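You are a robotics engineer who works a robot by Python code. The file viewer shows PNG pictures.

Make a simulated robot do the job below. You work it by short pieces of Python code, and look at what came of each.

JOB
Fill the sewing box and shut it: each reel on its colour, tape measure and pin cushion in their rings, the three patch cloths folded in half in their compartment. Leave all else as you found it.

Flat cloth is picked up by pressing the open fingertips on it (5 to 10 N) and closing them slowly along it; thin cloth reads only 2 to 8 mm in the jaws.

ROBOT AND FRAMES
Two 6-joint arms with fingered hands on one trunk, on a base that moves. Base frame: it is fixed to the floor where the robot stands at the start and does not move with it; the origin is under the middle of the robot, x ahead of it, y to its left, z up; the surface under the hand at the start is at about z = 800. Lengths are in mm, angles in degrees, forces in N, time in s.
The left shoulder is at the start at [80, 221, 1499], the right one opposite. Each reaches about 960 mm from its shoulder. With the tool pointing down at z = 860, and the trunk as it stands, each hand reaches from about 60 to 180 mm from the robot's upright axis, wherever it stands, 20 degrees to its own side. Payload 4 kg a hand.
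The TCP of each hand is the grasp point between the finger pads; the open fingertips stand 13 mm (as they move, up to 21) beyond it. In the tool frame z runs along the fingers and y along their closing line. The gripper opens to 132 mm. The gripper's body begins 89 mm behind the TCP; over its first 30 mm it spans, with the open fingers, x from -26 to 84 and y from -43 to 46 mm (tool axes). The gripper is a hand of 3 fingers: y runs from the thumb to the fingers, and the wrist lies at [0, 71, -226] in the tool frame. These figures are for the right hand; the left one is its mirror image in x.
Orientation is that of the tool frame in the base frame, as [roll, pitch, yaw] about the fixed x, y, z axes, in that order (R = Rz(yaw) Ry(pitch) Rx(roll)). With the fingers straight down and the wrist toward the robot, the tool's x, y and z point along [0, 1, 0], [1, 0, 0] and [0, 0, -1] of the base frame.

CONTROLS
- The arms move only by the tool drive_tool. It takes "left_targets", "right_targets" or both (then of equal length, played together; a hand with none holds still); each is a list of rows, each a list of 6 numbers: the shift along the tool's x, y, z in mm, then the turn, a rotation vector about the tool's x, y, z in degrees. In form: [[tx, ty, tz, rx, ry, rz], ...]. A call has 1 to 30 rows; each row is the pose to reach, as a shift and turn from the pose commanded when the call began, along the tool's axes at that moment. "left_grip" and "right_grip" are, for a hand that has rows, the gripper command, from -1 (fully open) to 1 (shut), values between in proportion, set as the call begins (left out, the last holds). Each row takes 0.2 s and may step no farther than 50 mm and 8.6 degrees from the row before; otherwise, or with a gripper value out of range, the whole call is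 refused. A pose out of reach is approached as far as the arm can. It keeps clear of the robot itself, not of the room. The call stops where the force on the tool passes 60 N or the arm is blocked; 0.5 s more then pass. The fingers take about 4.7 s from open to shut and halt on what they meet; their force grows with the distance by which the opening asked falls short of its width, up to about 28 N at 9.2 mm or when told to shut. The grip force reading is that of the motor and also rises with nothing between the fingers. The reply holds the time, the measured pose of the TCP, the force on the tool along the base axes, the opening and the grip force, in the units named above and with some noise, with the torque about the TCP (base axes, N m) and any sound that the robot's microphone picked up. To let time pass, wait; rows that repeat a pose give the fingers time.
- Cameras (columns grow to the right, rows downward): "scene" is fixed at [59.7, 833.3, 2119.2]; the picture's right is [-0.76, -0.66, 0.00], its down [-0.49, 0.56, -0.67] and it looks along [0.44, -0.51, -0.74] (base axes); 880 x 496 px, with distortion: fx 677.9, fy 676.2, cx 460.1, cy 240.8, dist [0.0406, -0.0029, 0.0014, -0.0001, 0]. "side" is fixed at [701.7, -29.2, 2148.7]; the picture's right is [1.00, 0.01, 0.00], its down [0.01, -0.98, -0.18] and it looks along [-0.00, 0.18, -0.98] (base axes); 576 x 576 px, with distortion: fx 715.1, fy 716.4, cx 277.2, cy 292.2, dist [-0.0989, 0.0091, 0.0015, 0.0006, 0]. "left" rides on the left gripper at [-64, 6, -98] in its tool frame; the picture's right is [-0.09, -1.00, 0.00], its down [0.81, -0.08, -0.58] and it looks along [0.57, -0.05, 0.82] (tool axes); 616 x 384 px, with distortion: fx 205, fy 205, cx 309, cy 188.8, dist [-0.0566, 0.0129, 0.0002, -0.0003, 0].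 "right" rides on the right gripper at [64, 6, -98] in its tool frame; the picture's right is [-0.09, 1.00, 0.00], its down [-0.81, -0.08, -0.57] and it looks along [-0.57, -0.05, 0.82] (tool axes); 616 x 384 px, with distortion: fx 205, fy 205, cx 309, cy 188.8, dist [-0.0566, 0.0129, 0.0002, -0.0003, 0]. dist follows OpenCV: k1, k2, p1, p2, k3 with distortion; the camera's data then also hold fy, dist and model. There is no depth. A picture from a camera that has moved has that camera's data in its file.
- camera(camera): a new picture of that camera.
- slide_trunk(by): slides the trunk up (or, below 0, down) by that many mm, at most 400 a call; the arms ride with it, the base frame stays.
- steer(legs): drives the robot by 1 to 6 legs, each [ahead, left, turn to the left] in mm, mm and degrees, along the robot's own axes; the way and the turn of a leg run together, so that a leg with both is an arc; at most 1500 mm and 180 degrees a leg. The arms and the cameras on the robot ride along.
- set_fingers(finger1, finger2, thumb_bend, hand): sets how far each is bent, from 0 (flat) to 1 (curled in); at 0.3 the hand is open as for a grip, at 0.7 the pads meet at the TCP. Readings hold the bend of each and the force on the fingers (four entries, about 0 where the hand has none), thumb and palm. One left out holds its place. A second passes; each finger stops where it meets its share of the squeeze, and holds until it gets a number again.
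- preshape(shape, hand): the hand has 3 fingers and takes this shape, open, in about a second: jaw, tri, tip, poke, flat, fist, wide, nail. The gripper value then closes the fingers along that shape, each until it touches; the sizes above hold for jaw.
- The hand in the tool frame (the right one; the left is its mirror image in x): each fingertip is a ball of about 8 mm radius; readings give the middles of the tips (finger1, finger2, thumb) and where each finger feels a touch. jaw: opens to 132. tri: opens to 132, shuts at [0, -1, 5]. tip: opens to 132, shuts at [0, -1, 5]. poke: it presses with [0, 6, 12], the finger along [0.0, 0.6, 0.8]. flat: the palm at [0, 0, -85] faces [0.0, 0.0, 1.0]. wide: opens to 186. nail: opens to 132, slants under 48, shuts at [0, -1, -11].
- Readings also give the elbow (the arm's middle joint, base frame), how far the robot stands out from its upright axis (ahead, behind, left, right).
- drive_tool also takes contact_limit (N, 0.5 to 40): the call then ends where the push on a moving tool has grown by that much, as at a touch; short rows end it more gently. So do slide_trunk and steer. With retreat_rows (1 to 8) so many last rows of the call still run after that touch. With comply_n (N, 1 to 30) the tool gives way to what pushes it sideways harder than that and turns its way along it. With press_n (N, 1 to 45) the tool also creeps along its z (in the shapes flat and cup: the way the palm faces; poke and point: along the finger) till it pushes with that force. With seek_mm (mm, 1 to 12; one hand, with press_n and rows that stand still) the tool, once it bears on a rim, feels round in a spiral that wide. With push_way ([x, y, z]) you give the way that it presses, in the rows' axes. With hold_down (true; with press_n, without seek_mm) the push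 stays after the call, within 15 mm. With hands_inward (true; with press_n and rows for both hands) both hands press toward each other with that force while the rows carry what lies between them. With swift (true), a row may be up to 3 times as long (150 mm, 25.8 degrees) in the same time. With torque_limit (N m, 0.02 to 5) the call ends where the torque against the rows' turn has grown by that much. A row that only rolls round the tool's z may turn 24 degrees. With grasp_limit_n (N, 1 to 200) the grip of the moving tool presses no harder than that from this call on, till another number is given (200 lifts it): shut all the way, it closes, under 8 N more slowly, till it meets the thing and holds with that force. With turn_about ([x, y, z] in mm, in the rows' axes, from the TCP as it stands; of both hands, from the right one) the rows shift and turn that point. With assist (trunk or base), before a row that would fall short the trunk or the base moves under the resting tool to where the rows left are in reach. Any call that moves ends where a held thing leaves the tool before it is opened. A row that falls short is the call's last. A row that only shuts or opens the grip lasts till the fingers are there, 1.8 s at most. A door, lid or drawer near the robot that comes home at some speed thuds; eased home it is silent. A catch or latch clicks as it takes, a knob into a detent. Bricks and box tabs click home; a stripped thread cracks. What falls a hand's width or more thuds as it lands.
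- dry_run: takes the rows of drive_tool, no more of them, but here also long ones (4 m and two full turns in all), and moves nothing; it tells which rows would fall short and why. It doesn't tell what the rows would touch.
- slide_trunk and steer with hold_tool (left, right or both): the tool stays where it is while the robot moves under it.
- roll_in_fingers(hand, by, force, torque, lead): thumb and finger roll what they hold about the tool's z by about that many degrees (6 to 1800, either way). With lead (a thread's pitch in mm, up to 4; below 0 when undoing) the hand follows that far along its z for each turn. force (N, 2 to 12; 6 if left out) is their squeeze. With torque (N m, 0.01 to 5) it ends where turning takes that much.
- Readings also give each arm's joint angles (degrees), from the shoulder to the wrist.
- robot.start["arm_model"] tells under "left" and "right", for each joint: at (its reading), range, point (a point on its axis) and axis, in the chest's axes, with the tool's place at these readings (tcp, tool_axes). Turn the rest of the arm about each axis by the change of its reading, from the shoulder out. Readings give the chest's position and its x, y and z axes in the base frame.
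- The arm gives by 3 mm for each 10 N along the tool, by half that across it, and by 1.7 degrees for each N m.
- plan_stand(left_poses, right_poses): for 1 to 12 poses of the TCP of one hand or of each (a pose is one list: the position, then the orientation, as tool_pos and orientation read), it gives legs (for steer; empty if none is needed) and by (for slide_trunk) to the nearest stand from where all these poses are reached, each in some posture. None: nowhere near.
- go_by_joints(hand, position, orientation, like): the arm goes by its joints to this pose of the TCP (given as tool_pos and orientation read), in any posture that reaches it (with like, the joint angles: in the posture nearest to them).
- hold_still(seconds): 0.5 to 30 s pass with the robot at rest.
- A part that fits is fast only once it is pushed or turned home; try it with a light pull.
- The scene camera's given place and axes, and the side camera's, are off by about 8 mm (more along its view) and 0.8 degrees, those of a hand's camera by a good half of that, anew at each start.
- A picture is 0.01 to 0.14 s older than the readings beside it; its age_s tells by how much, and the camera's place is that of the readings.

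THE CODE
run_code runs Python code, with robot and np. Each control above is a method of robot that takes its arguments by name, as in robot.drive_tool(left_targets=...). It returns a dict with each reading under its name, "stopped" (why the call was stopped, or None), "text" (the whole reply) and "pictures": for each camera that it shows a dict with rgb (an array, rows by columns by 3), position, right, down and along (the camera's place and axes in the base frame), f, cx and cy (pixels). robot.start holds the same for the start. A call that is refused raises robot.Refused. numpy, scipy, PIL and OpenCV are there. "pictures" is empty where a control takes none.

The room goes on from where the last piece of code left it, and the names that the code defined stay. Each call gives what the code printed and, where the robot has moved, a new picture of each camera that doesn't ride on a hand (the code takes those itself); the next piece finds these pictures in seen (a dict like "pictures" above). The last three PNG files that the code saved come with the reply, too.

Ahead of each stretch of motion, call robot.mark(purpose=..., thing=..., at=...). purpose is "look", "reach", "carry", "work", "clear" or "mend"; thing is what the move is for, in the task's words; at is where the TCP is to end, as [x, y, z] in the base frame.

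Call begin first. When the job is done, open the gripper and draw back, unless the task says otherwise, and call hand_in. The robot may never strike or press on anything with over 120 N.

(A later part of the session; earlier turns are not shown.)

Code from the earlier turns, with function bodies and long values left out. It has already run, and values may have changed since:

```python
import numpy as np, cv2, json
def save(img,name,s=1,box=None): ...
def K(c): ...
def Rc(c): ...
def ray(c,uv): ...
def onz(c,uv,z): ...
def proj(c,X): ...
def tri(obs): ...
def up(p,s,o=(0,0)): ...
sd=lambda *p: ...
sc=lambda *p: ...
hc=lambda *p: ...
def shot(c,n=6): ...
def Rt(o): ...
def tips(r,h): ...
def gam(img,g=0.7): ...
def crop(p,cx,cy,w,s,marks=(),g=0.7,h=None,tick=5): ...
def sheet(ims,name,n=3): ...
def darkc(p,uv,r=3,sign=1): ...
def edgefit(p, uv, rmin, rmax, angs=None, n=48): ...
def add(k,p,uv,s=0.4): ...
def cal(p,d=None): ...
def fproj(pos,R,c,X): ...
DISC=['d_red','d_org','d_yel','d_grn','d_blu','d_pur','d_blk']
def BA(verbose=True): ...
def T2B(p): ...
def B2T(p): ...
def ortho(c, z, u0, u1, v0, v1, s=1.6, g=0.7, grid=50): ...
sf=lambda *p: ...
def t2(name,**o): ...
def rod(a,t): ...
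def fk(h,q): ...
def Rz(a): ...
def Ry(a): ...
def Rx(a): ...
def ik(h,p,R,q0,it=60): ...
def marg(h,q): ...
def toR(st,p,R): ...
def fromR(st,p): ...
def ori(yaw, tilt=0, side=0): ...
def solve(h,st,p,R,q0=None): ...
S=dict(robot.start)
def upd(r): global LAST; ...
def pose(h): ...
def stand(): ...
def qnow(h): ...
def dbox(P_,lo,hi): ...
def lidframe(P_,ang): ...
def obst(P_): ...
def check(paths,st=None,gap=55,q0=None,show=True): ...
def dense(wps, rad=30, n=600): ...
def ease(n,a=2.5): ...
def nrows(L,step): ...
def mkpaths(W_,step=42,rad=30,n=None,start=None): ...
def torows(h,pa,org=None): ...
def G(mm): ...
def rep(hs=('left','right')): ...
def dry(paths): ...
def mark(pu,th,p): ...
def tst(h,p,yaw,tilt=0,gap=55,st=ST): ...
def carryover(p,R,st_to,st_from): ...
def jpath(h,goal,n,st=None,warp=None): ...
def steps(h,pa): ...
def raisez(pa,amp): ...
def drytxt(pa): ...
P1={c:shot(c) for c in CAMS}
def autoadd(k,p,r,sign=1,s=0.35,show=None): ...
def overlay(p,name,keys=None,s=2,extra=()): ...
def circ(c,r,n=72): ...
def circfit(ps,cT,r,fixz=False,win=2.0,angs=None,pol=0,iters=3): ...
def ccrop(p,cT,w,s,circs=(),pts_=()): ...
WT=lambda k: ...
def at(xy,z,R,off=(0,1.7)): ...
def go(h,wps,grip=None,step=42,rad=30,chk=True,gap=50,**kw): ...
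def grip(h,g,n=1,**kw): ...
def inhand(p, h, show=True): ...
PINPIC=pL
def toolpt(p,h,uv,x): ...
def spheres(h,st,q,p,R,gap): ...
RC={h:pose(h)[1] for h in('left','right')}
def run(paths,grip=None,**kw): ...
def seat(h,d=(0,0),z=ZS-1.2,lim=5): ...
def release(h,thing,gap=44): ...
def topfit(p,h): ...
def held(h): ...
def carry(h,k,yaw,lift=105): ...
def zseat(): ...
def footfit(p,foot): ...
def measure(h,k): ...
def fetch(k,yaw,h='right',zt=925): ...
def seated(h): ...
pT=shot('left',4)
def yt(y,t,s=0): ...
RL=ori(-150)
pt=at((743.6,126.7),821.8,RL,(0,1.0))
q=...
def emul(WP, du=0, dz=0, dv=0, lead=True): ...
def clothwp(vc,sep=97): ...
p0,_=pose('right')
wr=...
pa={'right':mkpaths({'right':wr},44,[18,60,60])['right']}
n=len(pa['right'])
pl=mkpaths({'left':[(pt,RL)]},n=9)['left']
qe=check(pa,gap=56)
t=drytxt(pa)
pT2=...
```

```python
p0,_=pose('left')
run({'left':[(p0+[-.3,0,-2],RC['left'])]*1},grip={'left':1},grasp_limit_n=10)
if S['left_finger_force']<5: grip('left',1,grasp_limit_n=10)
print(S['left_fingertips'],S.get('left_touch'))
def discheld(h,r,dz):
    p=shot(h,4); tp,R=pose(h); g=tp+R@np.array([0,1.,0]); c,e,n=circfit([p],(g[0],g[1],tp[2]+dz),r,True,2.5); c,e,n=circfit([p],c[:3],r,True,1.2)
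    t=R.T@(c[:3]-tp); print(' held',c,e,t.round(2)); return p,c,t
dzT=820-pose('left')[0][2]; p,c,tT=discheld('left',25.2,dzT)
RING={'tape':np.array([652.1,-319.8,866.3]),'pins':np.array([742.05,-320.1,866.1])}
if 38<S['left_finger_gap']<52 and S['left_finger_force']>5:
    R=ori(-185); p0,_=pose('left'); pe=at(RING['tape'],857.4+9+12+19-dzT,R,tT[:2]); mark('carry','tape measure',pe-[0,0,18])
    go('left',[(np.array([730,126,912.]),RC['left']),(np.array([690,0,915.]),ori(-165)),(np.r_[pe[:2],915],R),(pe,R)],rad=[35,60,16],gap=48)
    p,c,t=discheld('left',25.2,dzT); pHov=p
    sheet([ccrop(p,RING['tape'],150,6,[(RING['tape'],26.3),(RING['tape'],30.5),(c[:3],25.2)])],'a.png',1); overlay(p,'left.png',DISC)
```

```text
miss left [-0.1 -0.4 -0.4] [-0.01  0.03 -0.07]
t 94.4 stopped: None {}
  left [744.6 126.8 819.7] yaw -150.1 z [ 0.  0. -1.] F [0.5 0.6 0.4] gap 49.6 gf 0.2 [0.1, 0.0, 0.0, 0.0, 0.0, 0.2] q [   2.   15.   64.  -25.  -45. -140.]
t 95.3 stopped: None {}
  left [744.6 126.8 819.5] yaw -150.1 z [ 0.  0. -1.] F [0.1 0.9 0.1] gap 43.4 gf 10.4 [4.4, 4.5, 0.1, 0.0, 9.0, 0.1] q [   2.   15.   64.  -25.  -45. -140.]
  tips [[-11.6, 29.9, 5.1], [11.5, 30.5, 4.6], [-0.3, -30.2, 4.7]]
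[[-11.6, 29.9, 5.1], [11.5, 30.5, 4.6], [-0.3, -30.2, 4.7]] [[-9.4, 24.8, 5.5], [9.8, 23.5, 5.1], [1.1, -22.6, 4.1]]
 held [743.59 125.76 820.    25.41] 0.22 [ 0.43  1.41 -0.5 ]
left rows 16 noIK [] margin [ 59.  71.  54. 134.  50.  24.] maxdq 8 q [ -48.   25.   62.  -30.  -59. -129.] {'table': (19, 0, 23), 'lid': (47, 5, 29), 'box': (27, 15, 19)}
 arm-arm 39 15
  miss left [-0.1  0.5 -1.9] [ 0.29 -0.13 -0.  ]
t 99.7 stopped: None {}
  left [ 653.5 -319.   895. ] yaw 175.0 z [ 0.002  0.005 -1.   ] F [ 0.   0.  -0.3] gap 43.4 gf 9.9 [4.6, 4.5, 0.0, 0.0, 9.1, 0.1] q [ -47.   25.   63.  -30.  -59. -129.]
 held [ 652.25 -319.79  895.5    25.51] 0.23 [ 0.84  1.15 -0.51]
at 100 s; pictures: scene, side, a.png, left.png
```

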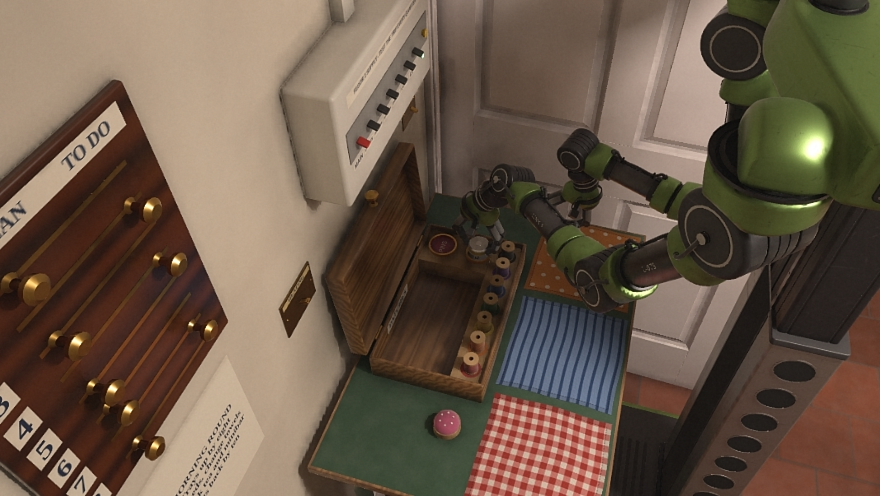

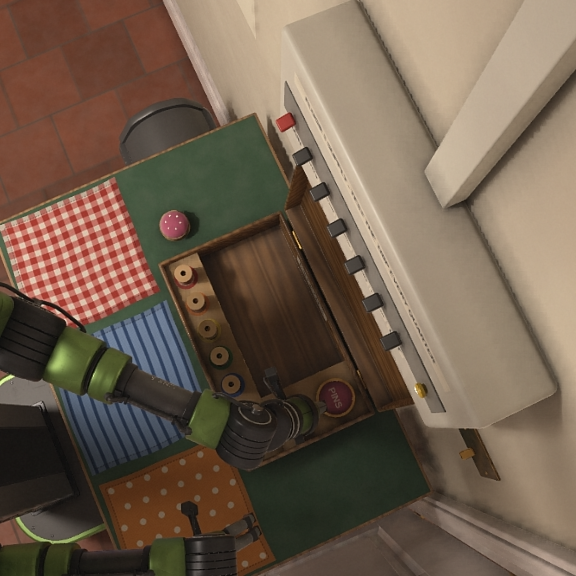

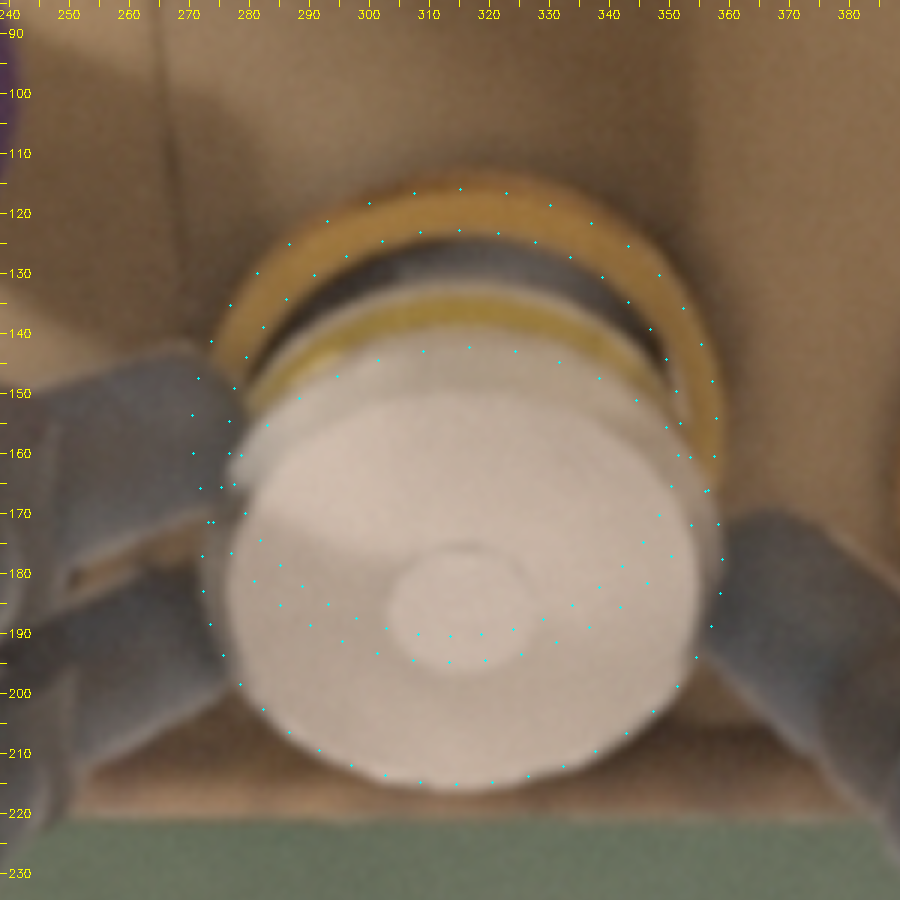

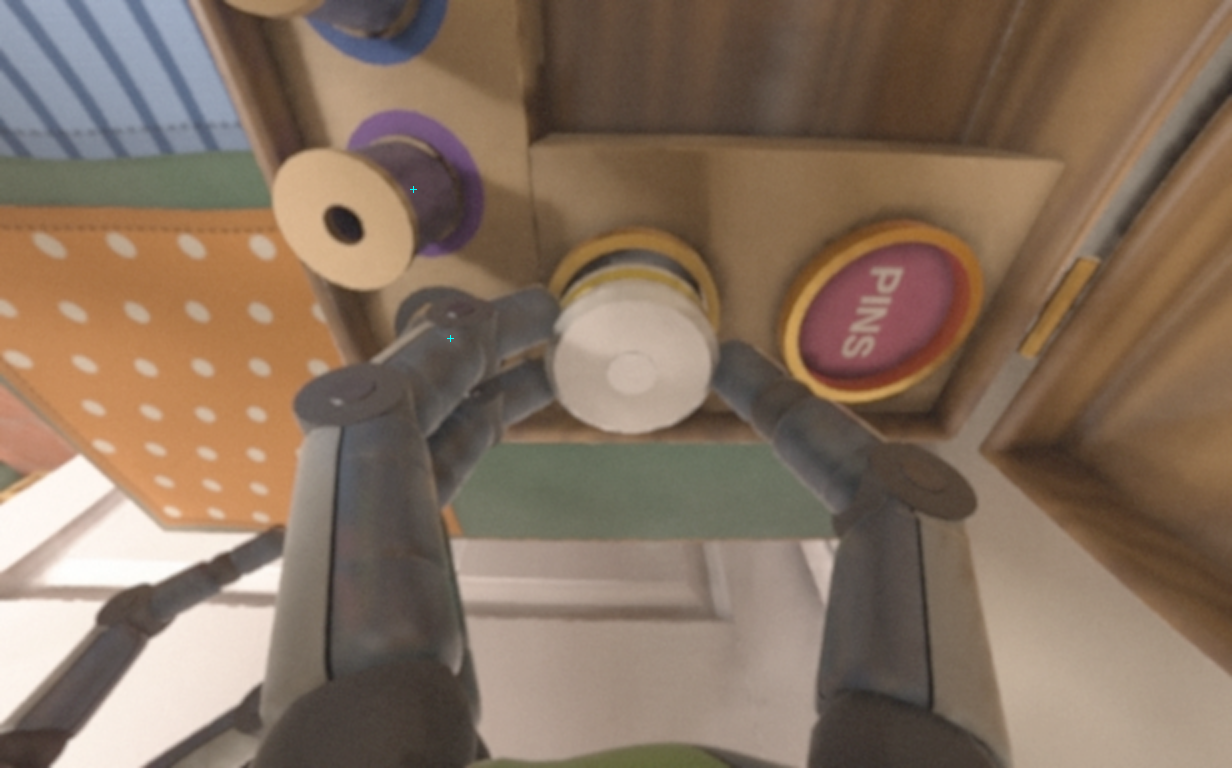

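```python
print('ring in',circfit([pHov],RING['tape'],26.3,True,1.5,[np.arange(15,170,4)]),'ring out',circfit([pHov],RING['tape'],30.5,True,1.2,[np.arange(-5,175,4)]))
print('pins in',circfit([pHov],RING['pins'],30.3,True,1.5),'out',circfit([pHov],RING['pins'],34.5,True,1.5))
seat('left',(0.5,-0.3),z=878.6,lim=4)
p=shot('left',4); sheet([ccrop(p,RING['tape'],150,6,[(RING['tape'],26.3),(RING['tape'],30.5)])],'a.png',1)
```

```text
ring in (array([ 653.03, -319.15,  866.3 ,   25.3 ]), 0.17, 38) ring out (array([ 652.83, -320.32,  866.3 ,   30.81]), 0.21, 39)
pins in (array([ 743.37, -320.45,  866.1 ,   30.21]), 0.14, 60) out (array([ 743.21, -320.72,  866.1 ,   34.89]), 0.24, 60)
  miss left [ 0.6 -0.6  0.9] [ 0.1  -0.08 -0.  ]
t 100.9 stopped: None {}
  left [ 654.6 -320.   879.5] yaw 175.0 z [ 0.002  0.003 -1.   ] F [-0.2 -0.5  1.6] gap 43.4 gf 10.6 [4.7, 6.4, 0.1, 0.0, 9.0, 0.0] q [ -47.   26.   59.  -31.  -57. -127.]
at 101 s; pictures: scene, side, a.png
```

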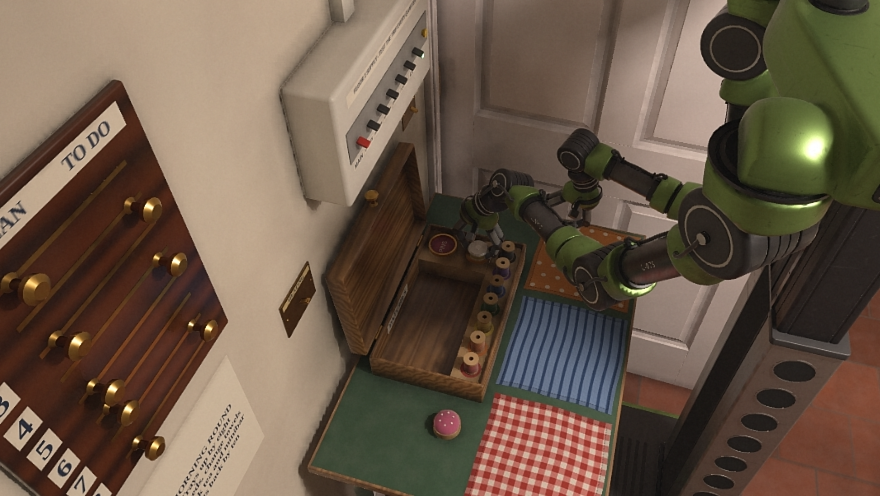

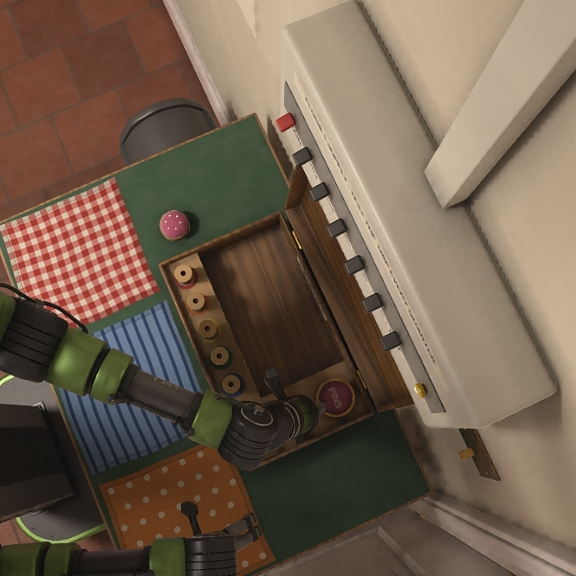

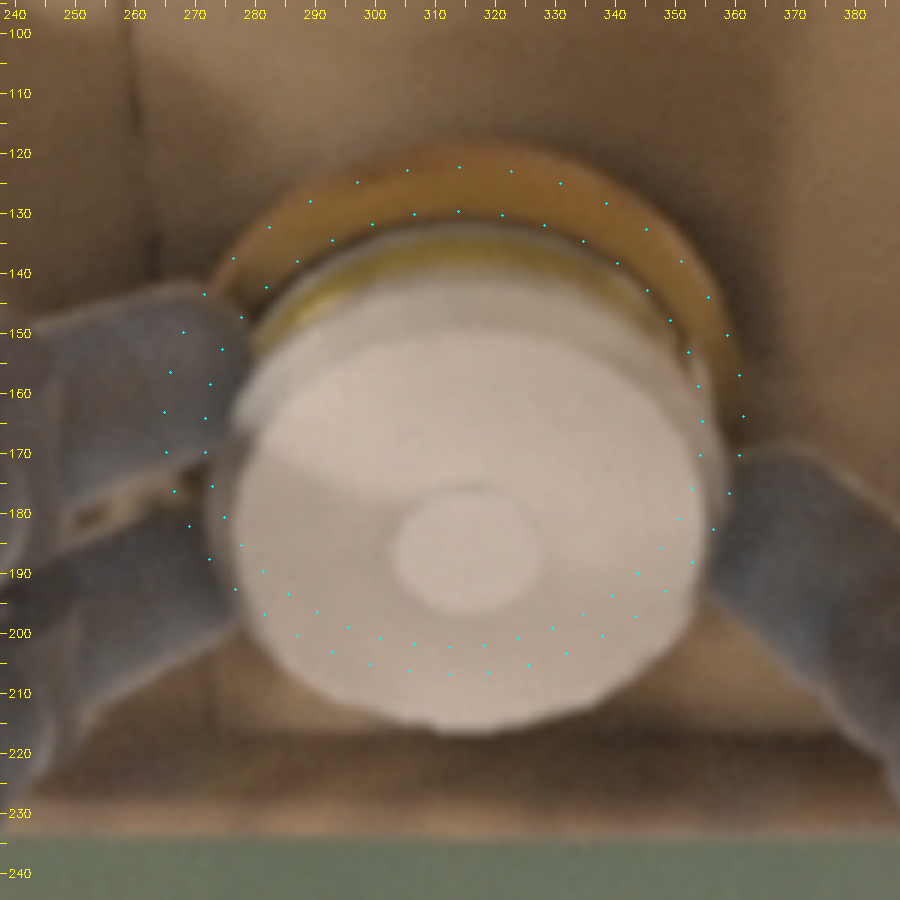

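```python
print('knuckle',toolpt(pHov,'left',hc(455,314),-21),toolpt(pHov,'left',hc(347,395),-23),S['left_touch'])
cf=circfit([pT2,pT,PINPIC,P1['left']],(601.7,106.1,819.8),28.7,False,2.0); print('cushion',cf)
sheet([ccrop(pp_,(601,106,820),w,s_,[((cf[0][0],cf[0][1],801),28.7),(cf[0][:3],cf[0][3])]) for pp_,w,s_ in[(pT2,200,3),(pT,120,5),(P1['left'],75,8),(P1['scene'],50,12)]],'a.png',2)
p0,_=pose('left'); R0=RC['left']; mark('clear','tape measure',p0+[2,0,40])
run({'left':[(p0,R0),(p0+[.5,0,.3],R0),(p0+[1.8,0,1],R0),(p0+[2.2,0,2],R0)]},grip={'left':G(56)})
p=shot('left',4); save(gam(p['rgb']),'left.png',2)
```

```text
knuckle [-21.   45.6 -31.4] [-23.   51.7 -65. ] [[-9.6, 24.0, 4.9], [9.2, 25.6, 7.6], [0.0, -22.6, 3.3]]
cushion (array([602.33, 106.3 , 821.89,  29.19]), 0.47, 154)
  miss left [-0.5  0.6 -1.5] [ 0.17 -0.06 -0.  ]
t 103.2 stopped: None {}
  left [ 656.3 -319.3  880. ] yaw 175.0 z [ 0.002  0.005 -1.   ] F [-0.2 -0.7 -0.8] gap 56.7 gf 0.1 [0.1, 0.1, 0.0, 0.0, 0.1, 0.1] q [ -47.   26.   59.  -31.  -56. -127.]
at 103 s; pictures: scene, side, a.png, left.png
```

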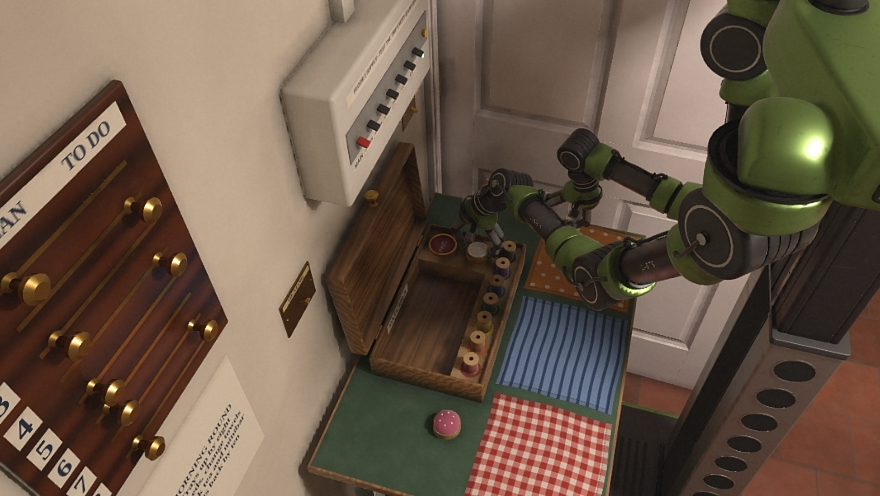

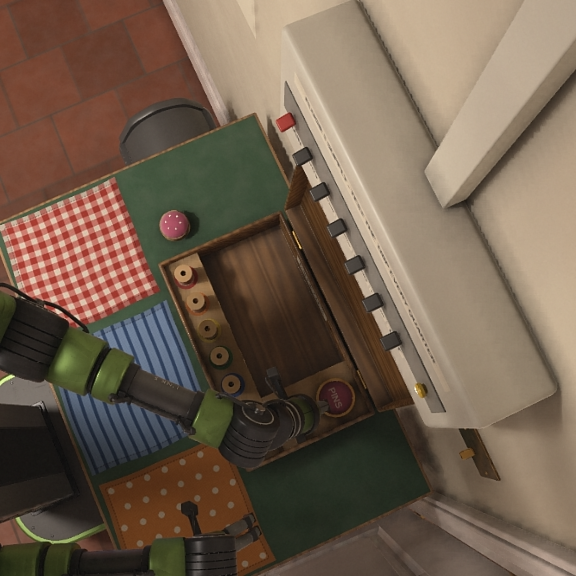

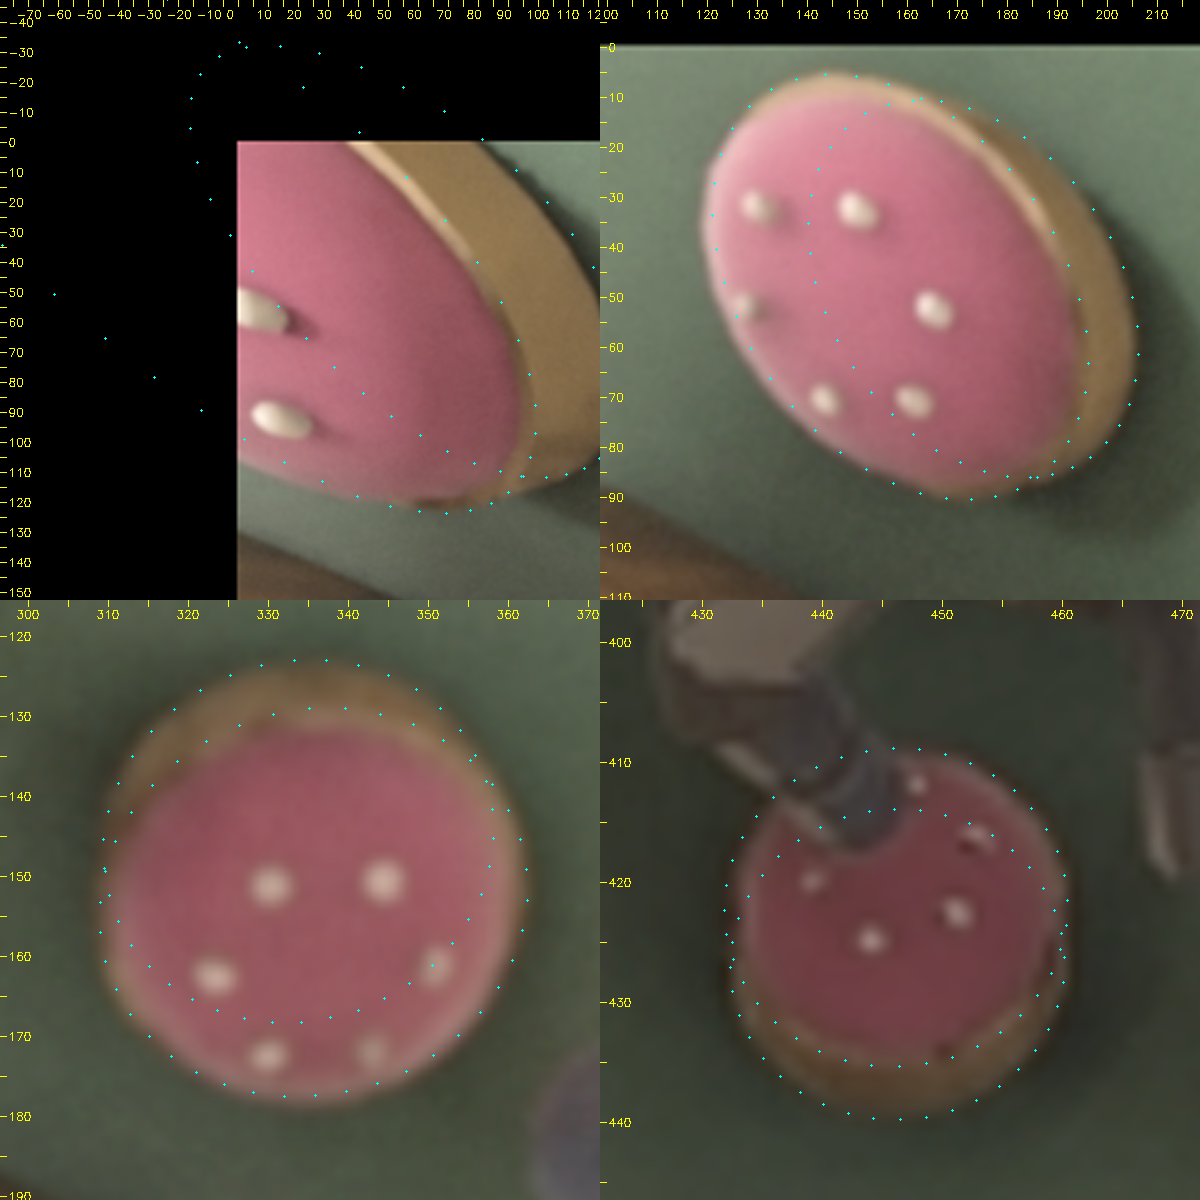

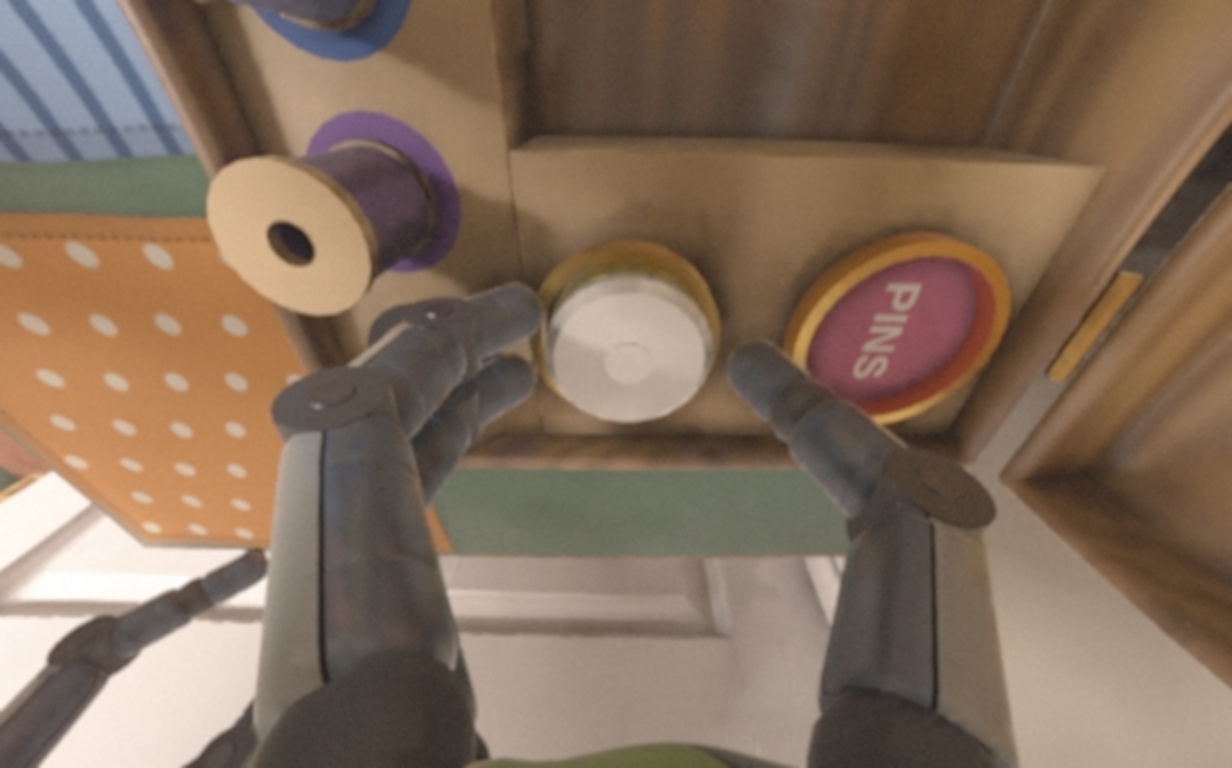

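```python
RING['pins']=np.array([743.0,-320.5,866.1]); CU=np.array([602.3,106.3])
p0,_=pose('left'); R=ori(-150); pc=at(CU,822.8,R,(0,1.0)); mark('reach','pin cushion',pc)
go('left',[(p0+[3,0,42],RC['left']),(np.array([665,-30,925.]),ori(-168)),(np.r_[pc[:2],910],R),(pc,R)],rad=[20,60,30],grip=None,gap=60) if False else None
pa=mkpaths({'left':[(p0+[3,0,42],RC['left']),(np.array([665,-30,925.]),ori(-168)),(np.r_[pc[:2],910],R),(pc,R)]},42,[20,60,30]); check(pa,gap=76)
print([tuple(int(x) for x in p) for p,_ in pa['left']])
```

```text
left rows 16 noIK [] margin [ 60.  57.  41. 134.  48.  25.] maxdq 7 q [  -2.   -8.   92.  -25.  -51. -139.] {'table': (10, 15, 19), 'box': (20, 15, 21)}
 arm-arm 41 0
[(657, -319, 892), (659, -314, 917), (660, -278, 922), (660, -238, 922), (661, -198, 923), (662, -157, 923), (663, -117, 924), (663, -76, 924), (659, -37, 923), (649, 0, 921), (634, 37, 917), (617, 74, 913), (605, 101, 900), (603, 106, 864), (603, 106, 835), (603, 106, 822)]
at 103 s; pictures: none, as the robot has not moved
```

```python
p0,_=pose('left'); mark('clear','tape measure',p0+[4,8,42])
go('left',[(p0+[3,0,25],RC['left']),(p0+[4,10,43],RC['left'])],rad=10,step=25,chk=False)
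mark('reach','pin cushion',pc)
go('left',[(np.array([660,-30,925.]),ori(-168)),(np.r_[pc[:2],910],R),(pc,R)],rad=[60,30],grip=G(76),gap=76)
p=shot('left',4); cf=circfit([p],(602.3,106.3,821.9),29.1,True,1.5); print(cf)
sheet([ccrop(p,(602,106,820),150,6,[((cf[0][0],cf[0][1],801),29),(cf[0][:3],cf[0][3])])],'a.png',1)
```

```text
miss left [0.  0.4 0.7] [ 0.01 -0.14 -0.  ]
t 104.1 stopped: None {}
  left [ 660.3 -309.   923.7] yaw 175.0 z [ 0.004  0.003 -1.   ] F [ 0.3 -0.5 -0.6] gap 56.1 gf 0.0 [0.0, 0.1, 0.0, 0.1, 0.1, 0.0] q [ -46.   24.   69.  -28.  -63. -133.]
left rows 15 noIK [] margin [ 61.  57.  41. 136.  48.  25.] maxdq 6 q [  -2.   -8.   92.  -25.  -51. -139.] {'table': (10, 14, 19), 'box': (20, 14, 21)}
 arm-arm 60 0
  miss left [-0.3 -0.   0.3] [0.17 0.1  0.  ]
t 108.2 stopped: None {}
  left [602.9 106.8 823.1] yaw -150.0 z [-0.002  0.003 -1.   ] F [0.3 0.2 0.3] gap 75.3 gf 0.1 [0.0, 0.0, 0.0, 0.0, 0.1, 0.0] q [  -1.   -8.   92.  -25.  -51. -139.]
(array([602.71, 105.41, 821.9 ,  29.86]), 0.4, 49)
at 108 s; pictures: scene, side, a.png
```

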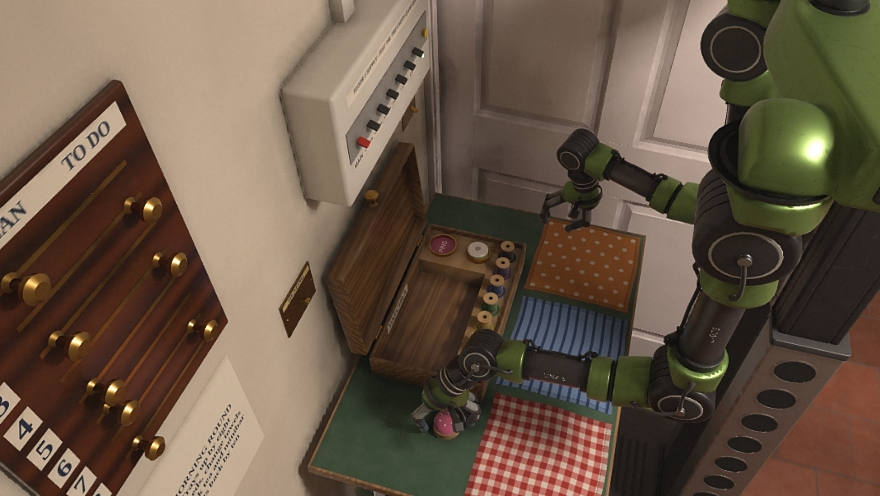

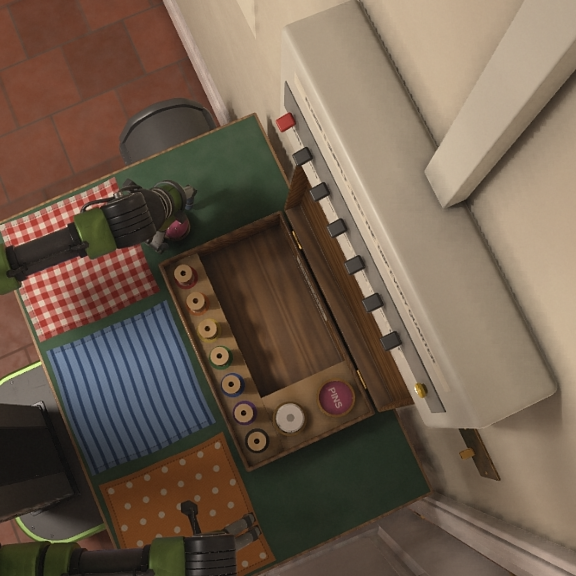

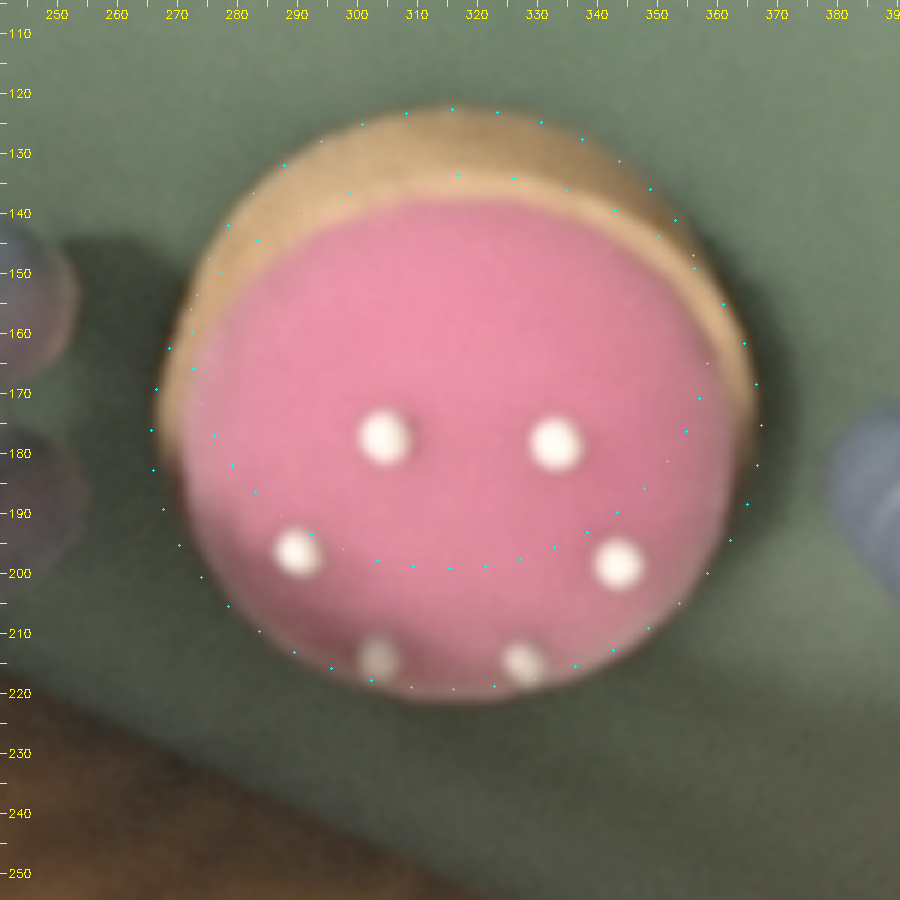

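```python
grip('left',1,grasp_limit_n=10); print(S.get('left_touch'))
def arcfit(p,c0,rings,span=80,rng=3):
    cc=cal(p); c=B2T(cc['position']); a=np.degrees(np.arctan2(c[1]-c0[1],c[0]-c0[0])); im=cv2.GaussianBlur(p['rgb'].astype(np.float32),(0,0),0.5)
    A=np.radians(a+np.arange(-span,span+1,5)); best=None
    s=lambda uv: cv2.remap(im,uv[None,:,0].copy(),uv[None,:,1].copy(),cv2.INTER_LINEAR)[0]
    for du in np.arange(-rng,rng+.01,.25):
        for dv in np.arange(-rng,rng+.01,.25):
            ring=lambda r,z: s(proj(cc,T2B(np.stack([c0[0]+du+r*np.cos(A),c0[1]+dv+r*np.sin(A),0*A+z],1))).astype(np.float32))
            sc_=sum(np.sqrt(np.linalg.norm(ring(r-.55,z)-ring(r+.55,z),axis=1)).sum() for r,z in rings)
            if best is None or sc_>best[0]: best=(sc_,du,dv)
    return np.array([c0[0]+best[1],c0[1]+best[2]])
dzC=801-pose('left')[0][2]
def cush():
    p=shot('left',4); tp,R=pose('left'); g=tp+R@[0,1.,0]; zb=tp[2]+dzC; c=np.r_[arcfit(p,g,[(29.1,zb),(29.1,zb+21)]),zb]; t=R.T@(c-tp); print(' cushion foot',c.round(2),t.round(2)); return p,c,t
p,c,tC=cush()
if 46<S['left_finger_gap']<60 and S['left_finger_force']>5:
    R=ori(-203); p0,_=pose('left'); pe=at(RING['pins'],857.4+9+11-dzC,R,tC[:2]); mark('carry','pin cushion',pe-[0,0,18])
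    wps=[(np.array([615,106,925.]),RC['left']),(np.array([675,10,928.]),ori(-168)),(np.array([725,-270,920.]),ori(-198)),(np.r_[pe[:2],914],R),(pe,R)]
    pa=mkpaths({'left':wps},40,[35,60,40,12]); check(pa,gap=54); t=drytxt(pa); print(t)
    if 'would fall short' not in t:
        run(pa); p,c,t=cush()
        rc=arcfit(p,RING['pins'],[(30.2,866.1),(34.7,866.1)],70); print('ring seen',rc)
        sheet([ccrop(p,RING['pins'],150,6,[((*rc,866.1),30.2),((*rc,866.1),34.7),(c,29.1),(c+[0,0,21],29.1)])],'a.png',1); save(gam(p['rgb']),'left.png',2)
```

```text
t 110.1 stopped: None {}
  left [602.8 106.5 823.3] yaw -150.0 z [-0.003  0.002 -1.   ] F [ 0.  -0.2  0.2] gap 51.1 gf 9.8 [4.5, 4.6, 0.1, 0.0, 9.0, 0.0] q [  -1.   -8.   92.  -25.  -51. -139.]
  tips [[-11.5, 34.1, 4.7], [11.9, 34.0, 5.1], [0.4, -34.2, 4.2]]
[[-9.8, 28.1, 4.4], [8.4, 29.7, 4.5], [1.4, -26.5, 3.9]]
 cushion foot [602.21 105.48 801.  ] [ 0.64  0.99 22.3 ]
left rows 17 noIK [] margin [ 68.  58.  39. 139.  49.  15.] maxdq 10 q [ -39.   38.   41.  -15.  -41. -156.] {'table': (22, 0, 27), 'lid': (15, 16, 29), 'box': (20, 16, 27)}
 arm-arm 124 16
every row is in reach
left fingertips at the last pose, as now bent (base frame): [[776.0, 27.0, 896.0], [776.0, 3.0, 896.0], [844.0, 17.0, 897.0]]
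  miss left [ 0.1 -0.8  0. ] [-0.01  0.22  0.1 ]
t 114.1 stopped: None {}
  left [ 744.2 -321.1  899.7] yaw 157.1 z [-0.004 -0.    -1.   ] F [ 0.3 -0.3 -0.7] gap 51.1 gf 10.1 [4.5, 4.7, 0.0, 0.1, 9.3, 0.0] q [ -39.   38.   42.  -15.  -42. -156.]
 cushion foot [ 743.29 -321.23  877.4 ] [ 0.42  0.73 22.3 ]
ring seen [ 743.25 -320.  ]
at 114 s; pictures: scene, side, a.png, left.png
```

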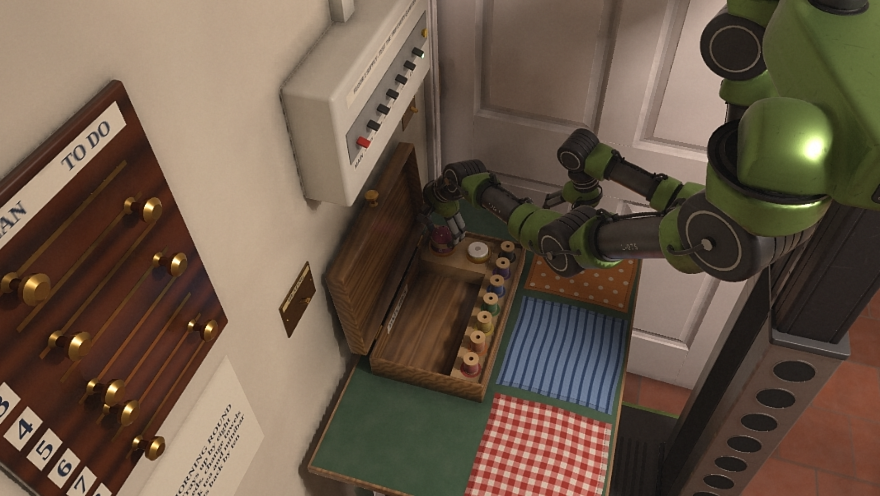

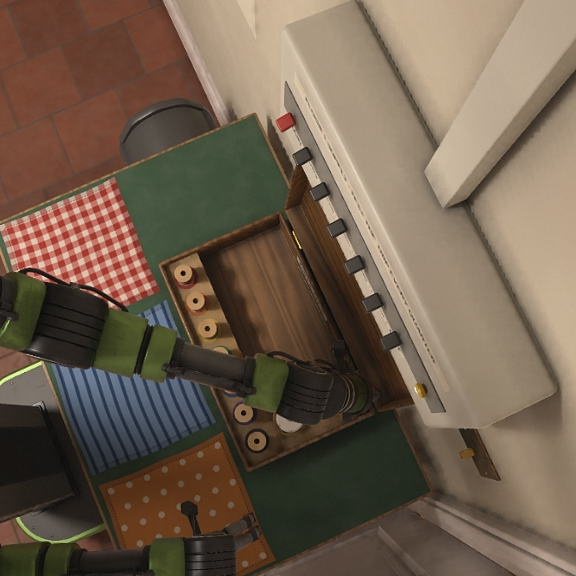

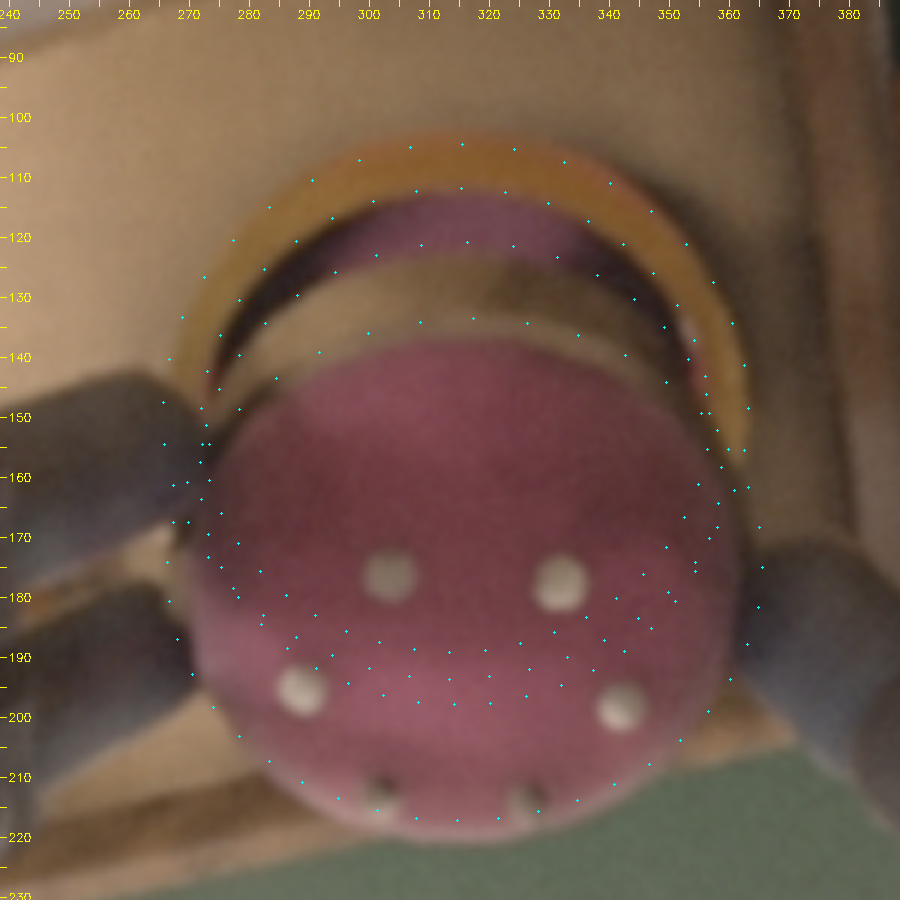

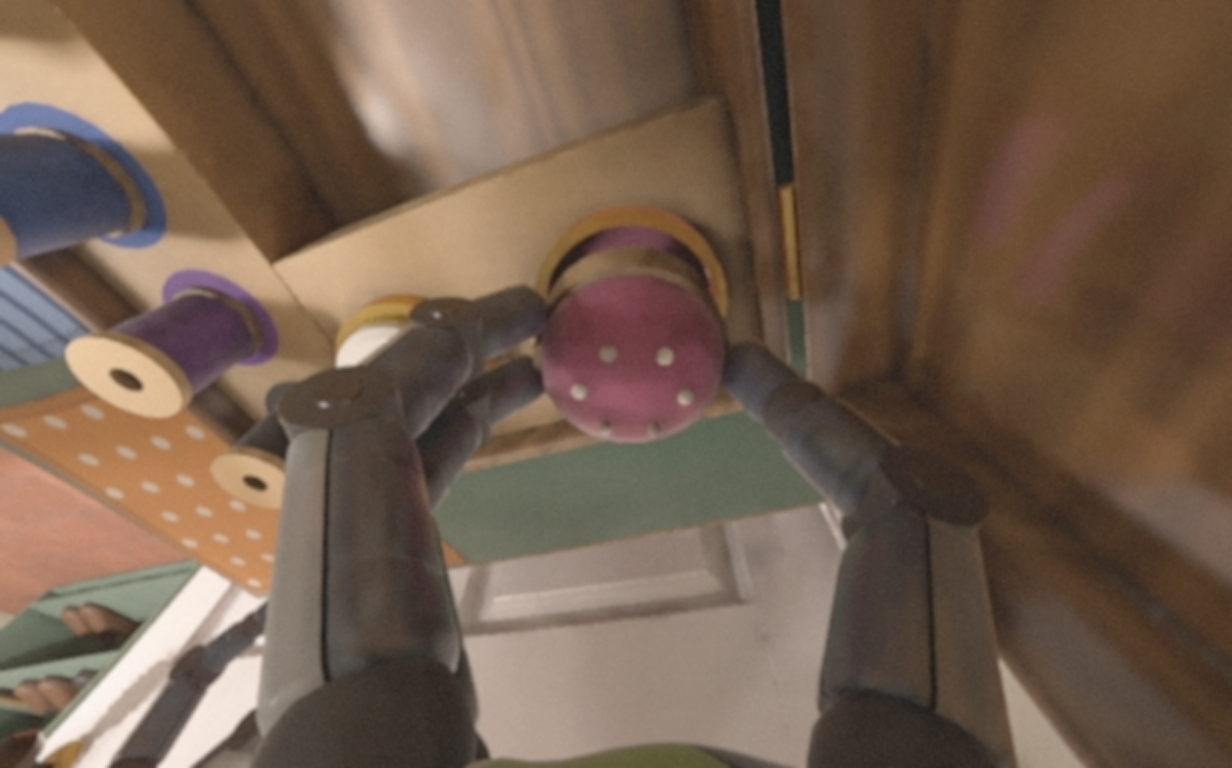

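```python
seat('left',(-0.3,1.2),z=881.0,lim=4)
if pose('left')[0][2]<883:
    p0,_=pose('left'); R0=RC['left']; e=R0@np.array([0,1.,0]); mark('clear','pin cushion',p0+[0,0,40])
    run({'left':[(p0,R0),(p0+.5*e+[0,0,.5],R0),(p0+1.5*e+[0,0,1.5],R0),(p0+1.5*e+[0,0,3],R0)]},grip={'left':G(64)})
p=shot('left',4); save(gam(p['rgb']),'left.png',2)
```

```text
miss left [-0.4  0.7 -0.3] [-0.01  0.16  0.07]
t 116.1 stopped: None {}
  left [ 743.5 -319.3  880.7] yaw 157.1 z [-0.004 -0.    -1.   ] F [-0.6  0.1  0.2] gap 51.1 gf 9.9 [4.6, 4.7, 0.0, 0.1, 9.4, 0.0] q [ -39.   39.   36.  -16.  -38. -155.]
  miss left [0.6 0.  0.3] [-0.05  0.02  0.05]
t 118.1 stopped: None {}
  left [ 742.7 -318.7  884. ] yaw 157.1 z [-0.002 -0.001 -1.   ] F [ 0.4  0.1 -0.2] gap 63.5 gf 0.0 [0.0, 0.0, 0.1, 0.0, 0.0, 0.0] q [ -39.   38.   38.  -16.  -38. -155.]
at 118 s; pictures: scene, side, left.png
```

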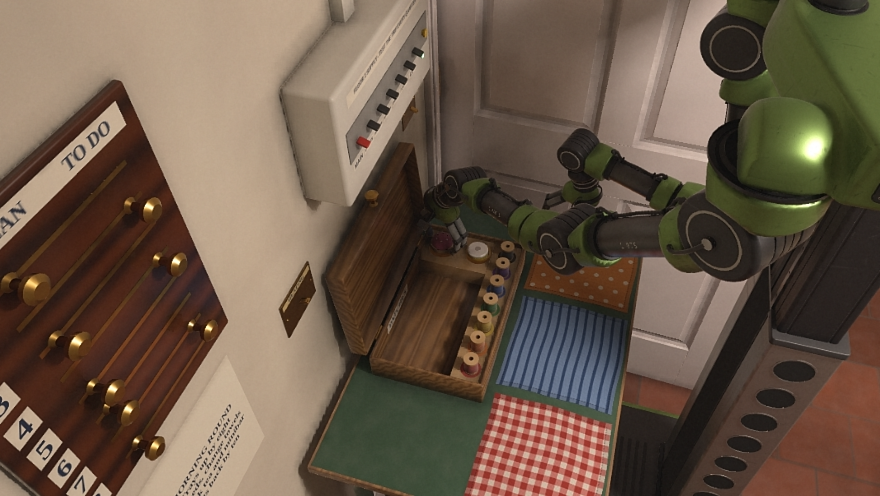

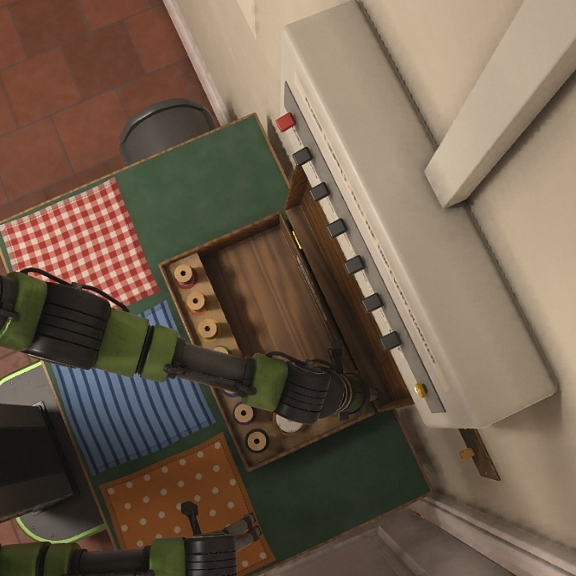

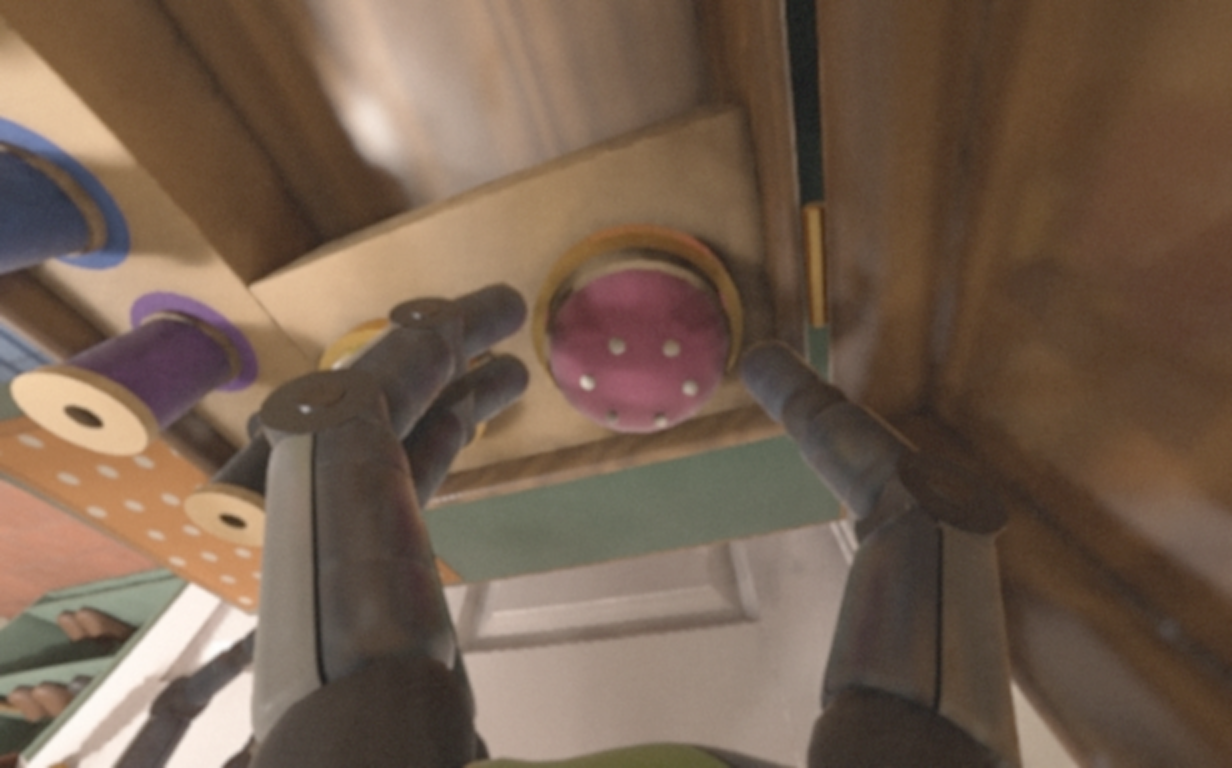

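```python
mark('clear','pin cushion',pose('left')[0]+[0,0,45])
upd(robot.slide_trunk(by=45)); rep(); print(stand())
ZC=818.
PL=np.array([404.,-48,ZC]); PR=np.array([401.,-244,ZC])
wl=[(np.array([690,-270,932.]),ori(-178)),(np.array([600,-140,932.]),ori(-118,3)),(np.array([490,-55,915.]),ori(-62,14)),(PL+[8,0,40],ori(-14,10)),(PL,ori(0,1))]
wr=[(PR+[25,-40,60],ori(0,15)),(PR+[2,0,25],ori(0,7)),(PR,ori(0,1))]
pl=mkpaths({'left':wl},n=30,rad=50)['left']; pr_=mkpaths({'right':wr},n=14,rad=30)['right']
pa={'left':pl,'right':[(pose('right')[0],RC['right'])]*16+pr_}
check(pa,gap=52); print(steps('left',pl),[tuple(int(x) for x in p) for p,_ in pl]); print(drytxt(pa))
```

```text
t 119.2 stopped: None {}
  left [ 742.3 -318.1  928.3] yaw 157.1 z [-0.004 -0.    -1.   ] F [-0.4  0.5 -0.9] gap 63.5 gf 0.1 [0.0, 0.0, 0.0, 0.0, 0.0, 0.1] q [ -39.   38.   38.  -16.  -38. -155.]
  right [ 485.3 -455.9  929. ] yaw -0.1 z [ 0.378 -0.001 -0.926] F [ 0.3 -1.9  3.1] gap 45.0 gf 0.0 [0.0, 0.1, 0.1, 0.0, 0.0, 0.0] q [  20.  -19.  113.   -6. -111.  -21.]
(np.float64(141.75603630026362), np.float64(-145.0119863060924), 0.6000000000000014, np.float64(45.299999999999955))
left rows 30 noIK [] margin [ 65.  50.  38. 123.  -4.  20.] maxdq 8 q [ -27.  -12.   87.   17. -110.   27.] {'table': (4, 29, 27), 'lid': (28, 0, 29), 'box': (40, 16, 27)}
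right rows 30 noIK [] margin [ 80.  42.  34. 147.   4. 144.] maxdq 6 q [ -26.  -13.   88.   17. -110.   27.] {'table': (4, 29, 27)}
 arm-arm 28 28
(np.float64(21.0), np.float64(7.4)) [(737, -313, 928), (726, -303, 929), (710, -289, 930), (696, -274, 931), (683, -259, 931), (671, -243, 932), (660, -227, 932), (649, -211, 932), (638, -195, 932), (627, -179, 932), (616, -163, 932), (605, -148, 931), (592, -135, 930), (578, -123, 928), (564, -112, 926), (550, -101, 924), (536, -90, 922), (521, -79, 919), (507, -68, 917), (493, -59, 914), (481, -54, 908), (469, -53, 899), (457, -52, 890), (445, -50, 882), (433, -49, 873), (421, -48, 864), (412, -48, 852), (407, -48, 836), (405, -48, 823), (404, -48, 818)]
left hand would fall short: row 20, 21, 22, 23, 24, 25, 26, 27, 28, 29, 30 (row 20: joint 5 at its end (1 is at the shoulder); short by 16.0 mm and 7.0 degrees; another posture of the arm reaches the last pose; with assist the robot looks for a place from which the rows are in reach)
left fingertips at the last pose, as now bent (base frame): [[431.0, 129.0, 813.0], [421.0, 151.0, 813.0], [352.0, 107.0, 812.0]]
right fingertips at the last pose, as now bent (base frame): [[488.0, -32.0, 815.0], [497.0, -54.0, 815.0], [436.0, -69.0, 815.0]]
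at 119 s; pictures: scene, side
```

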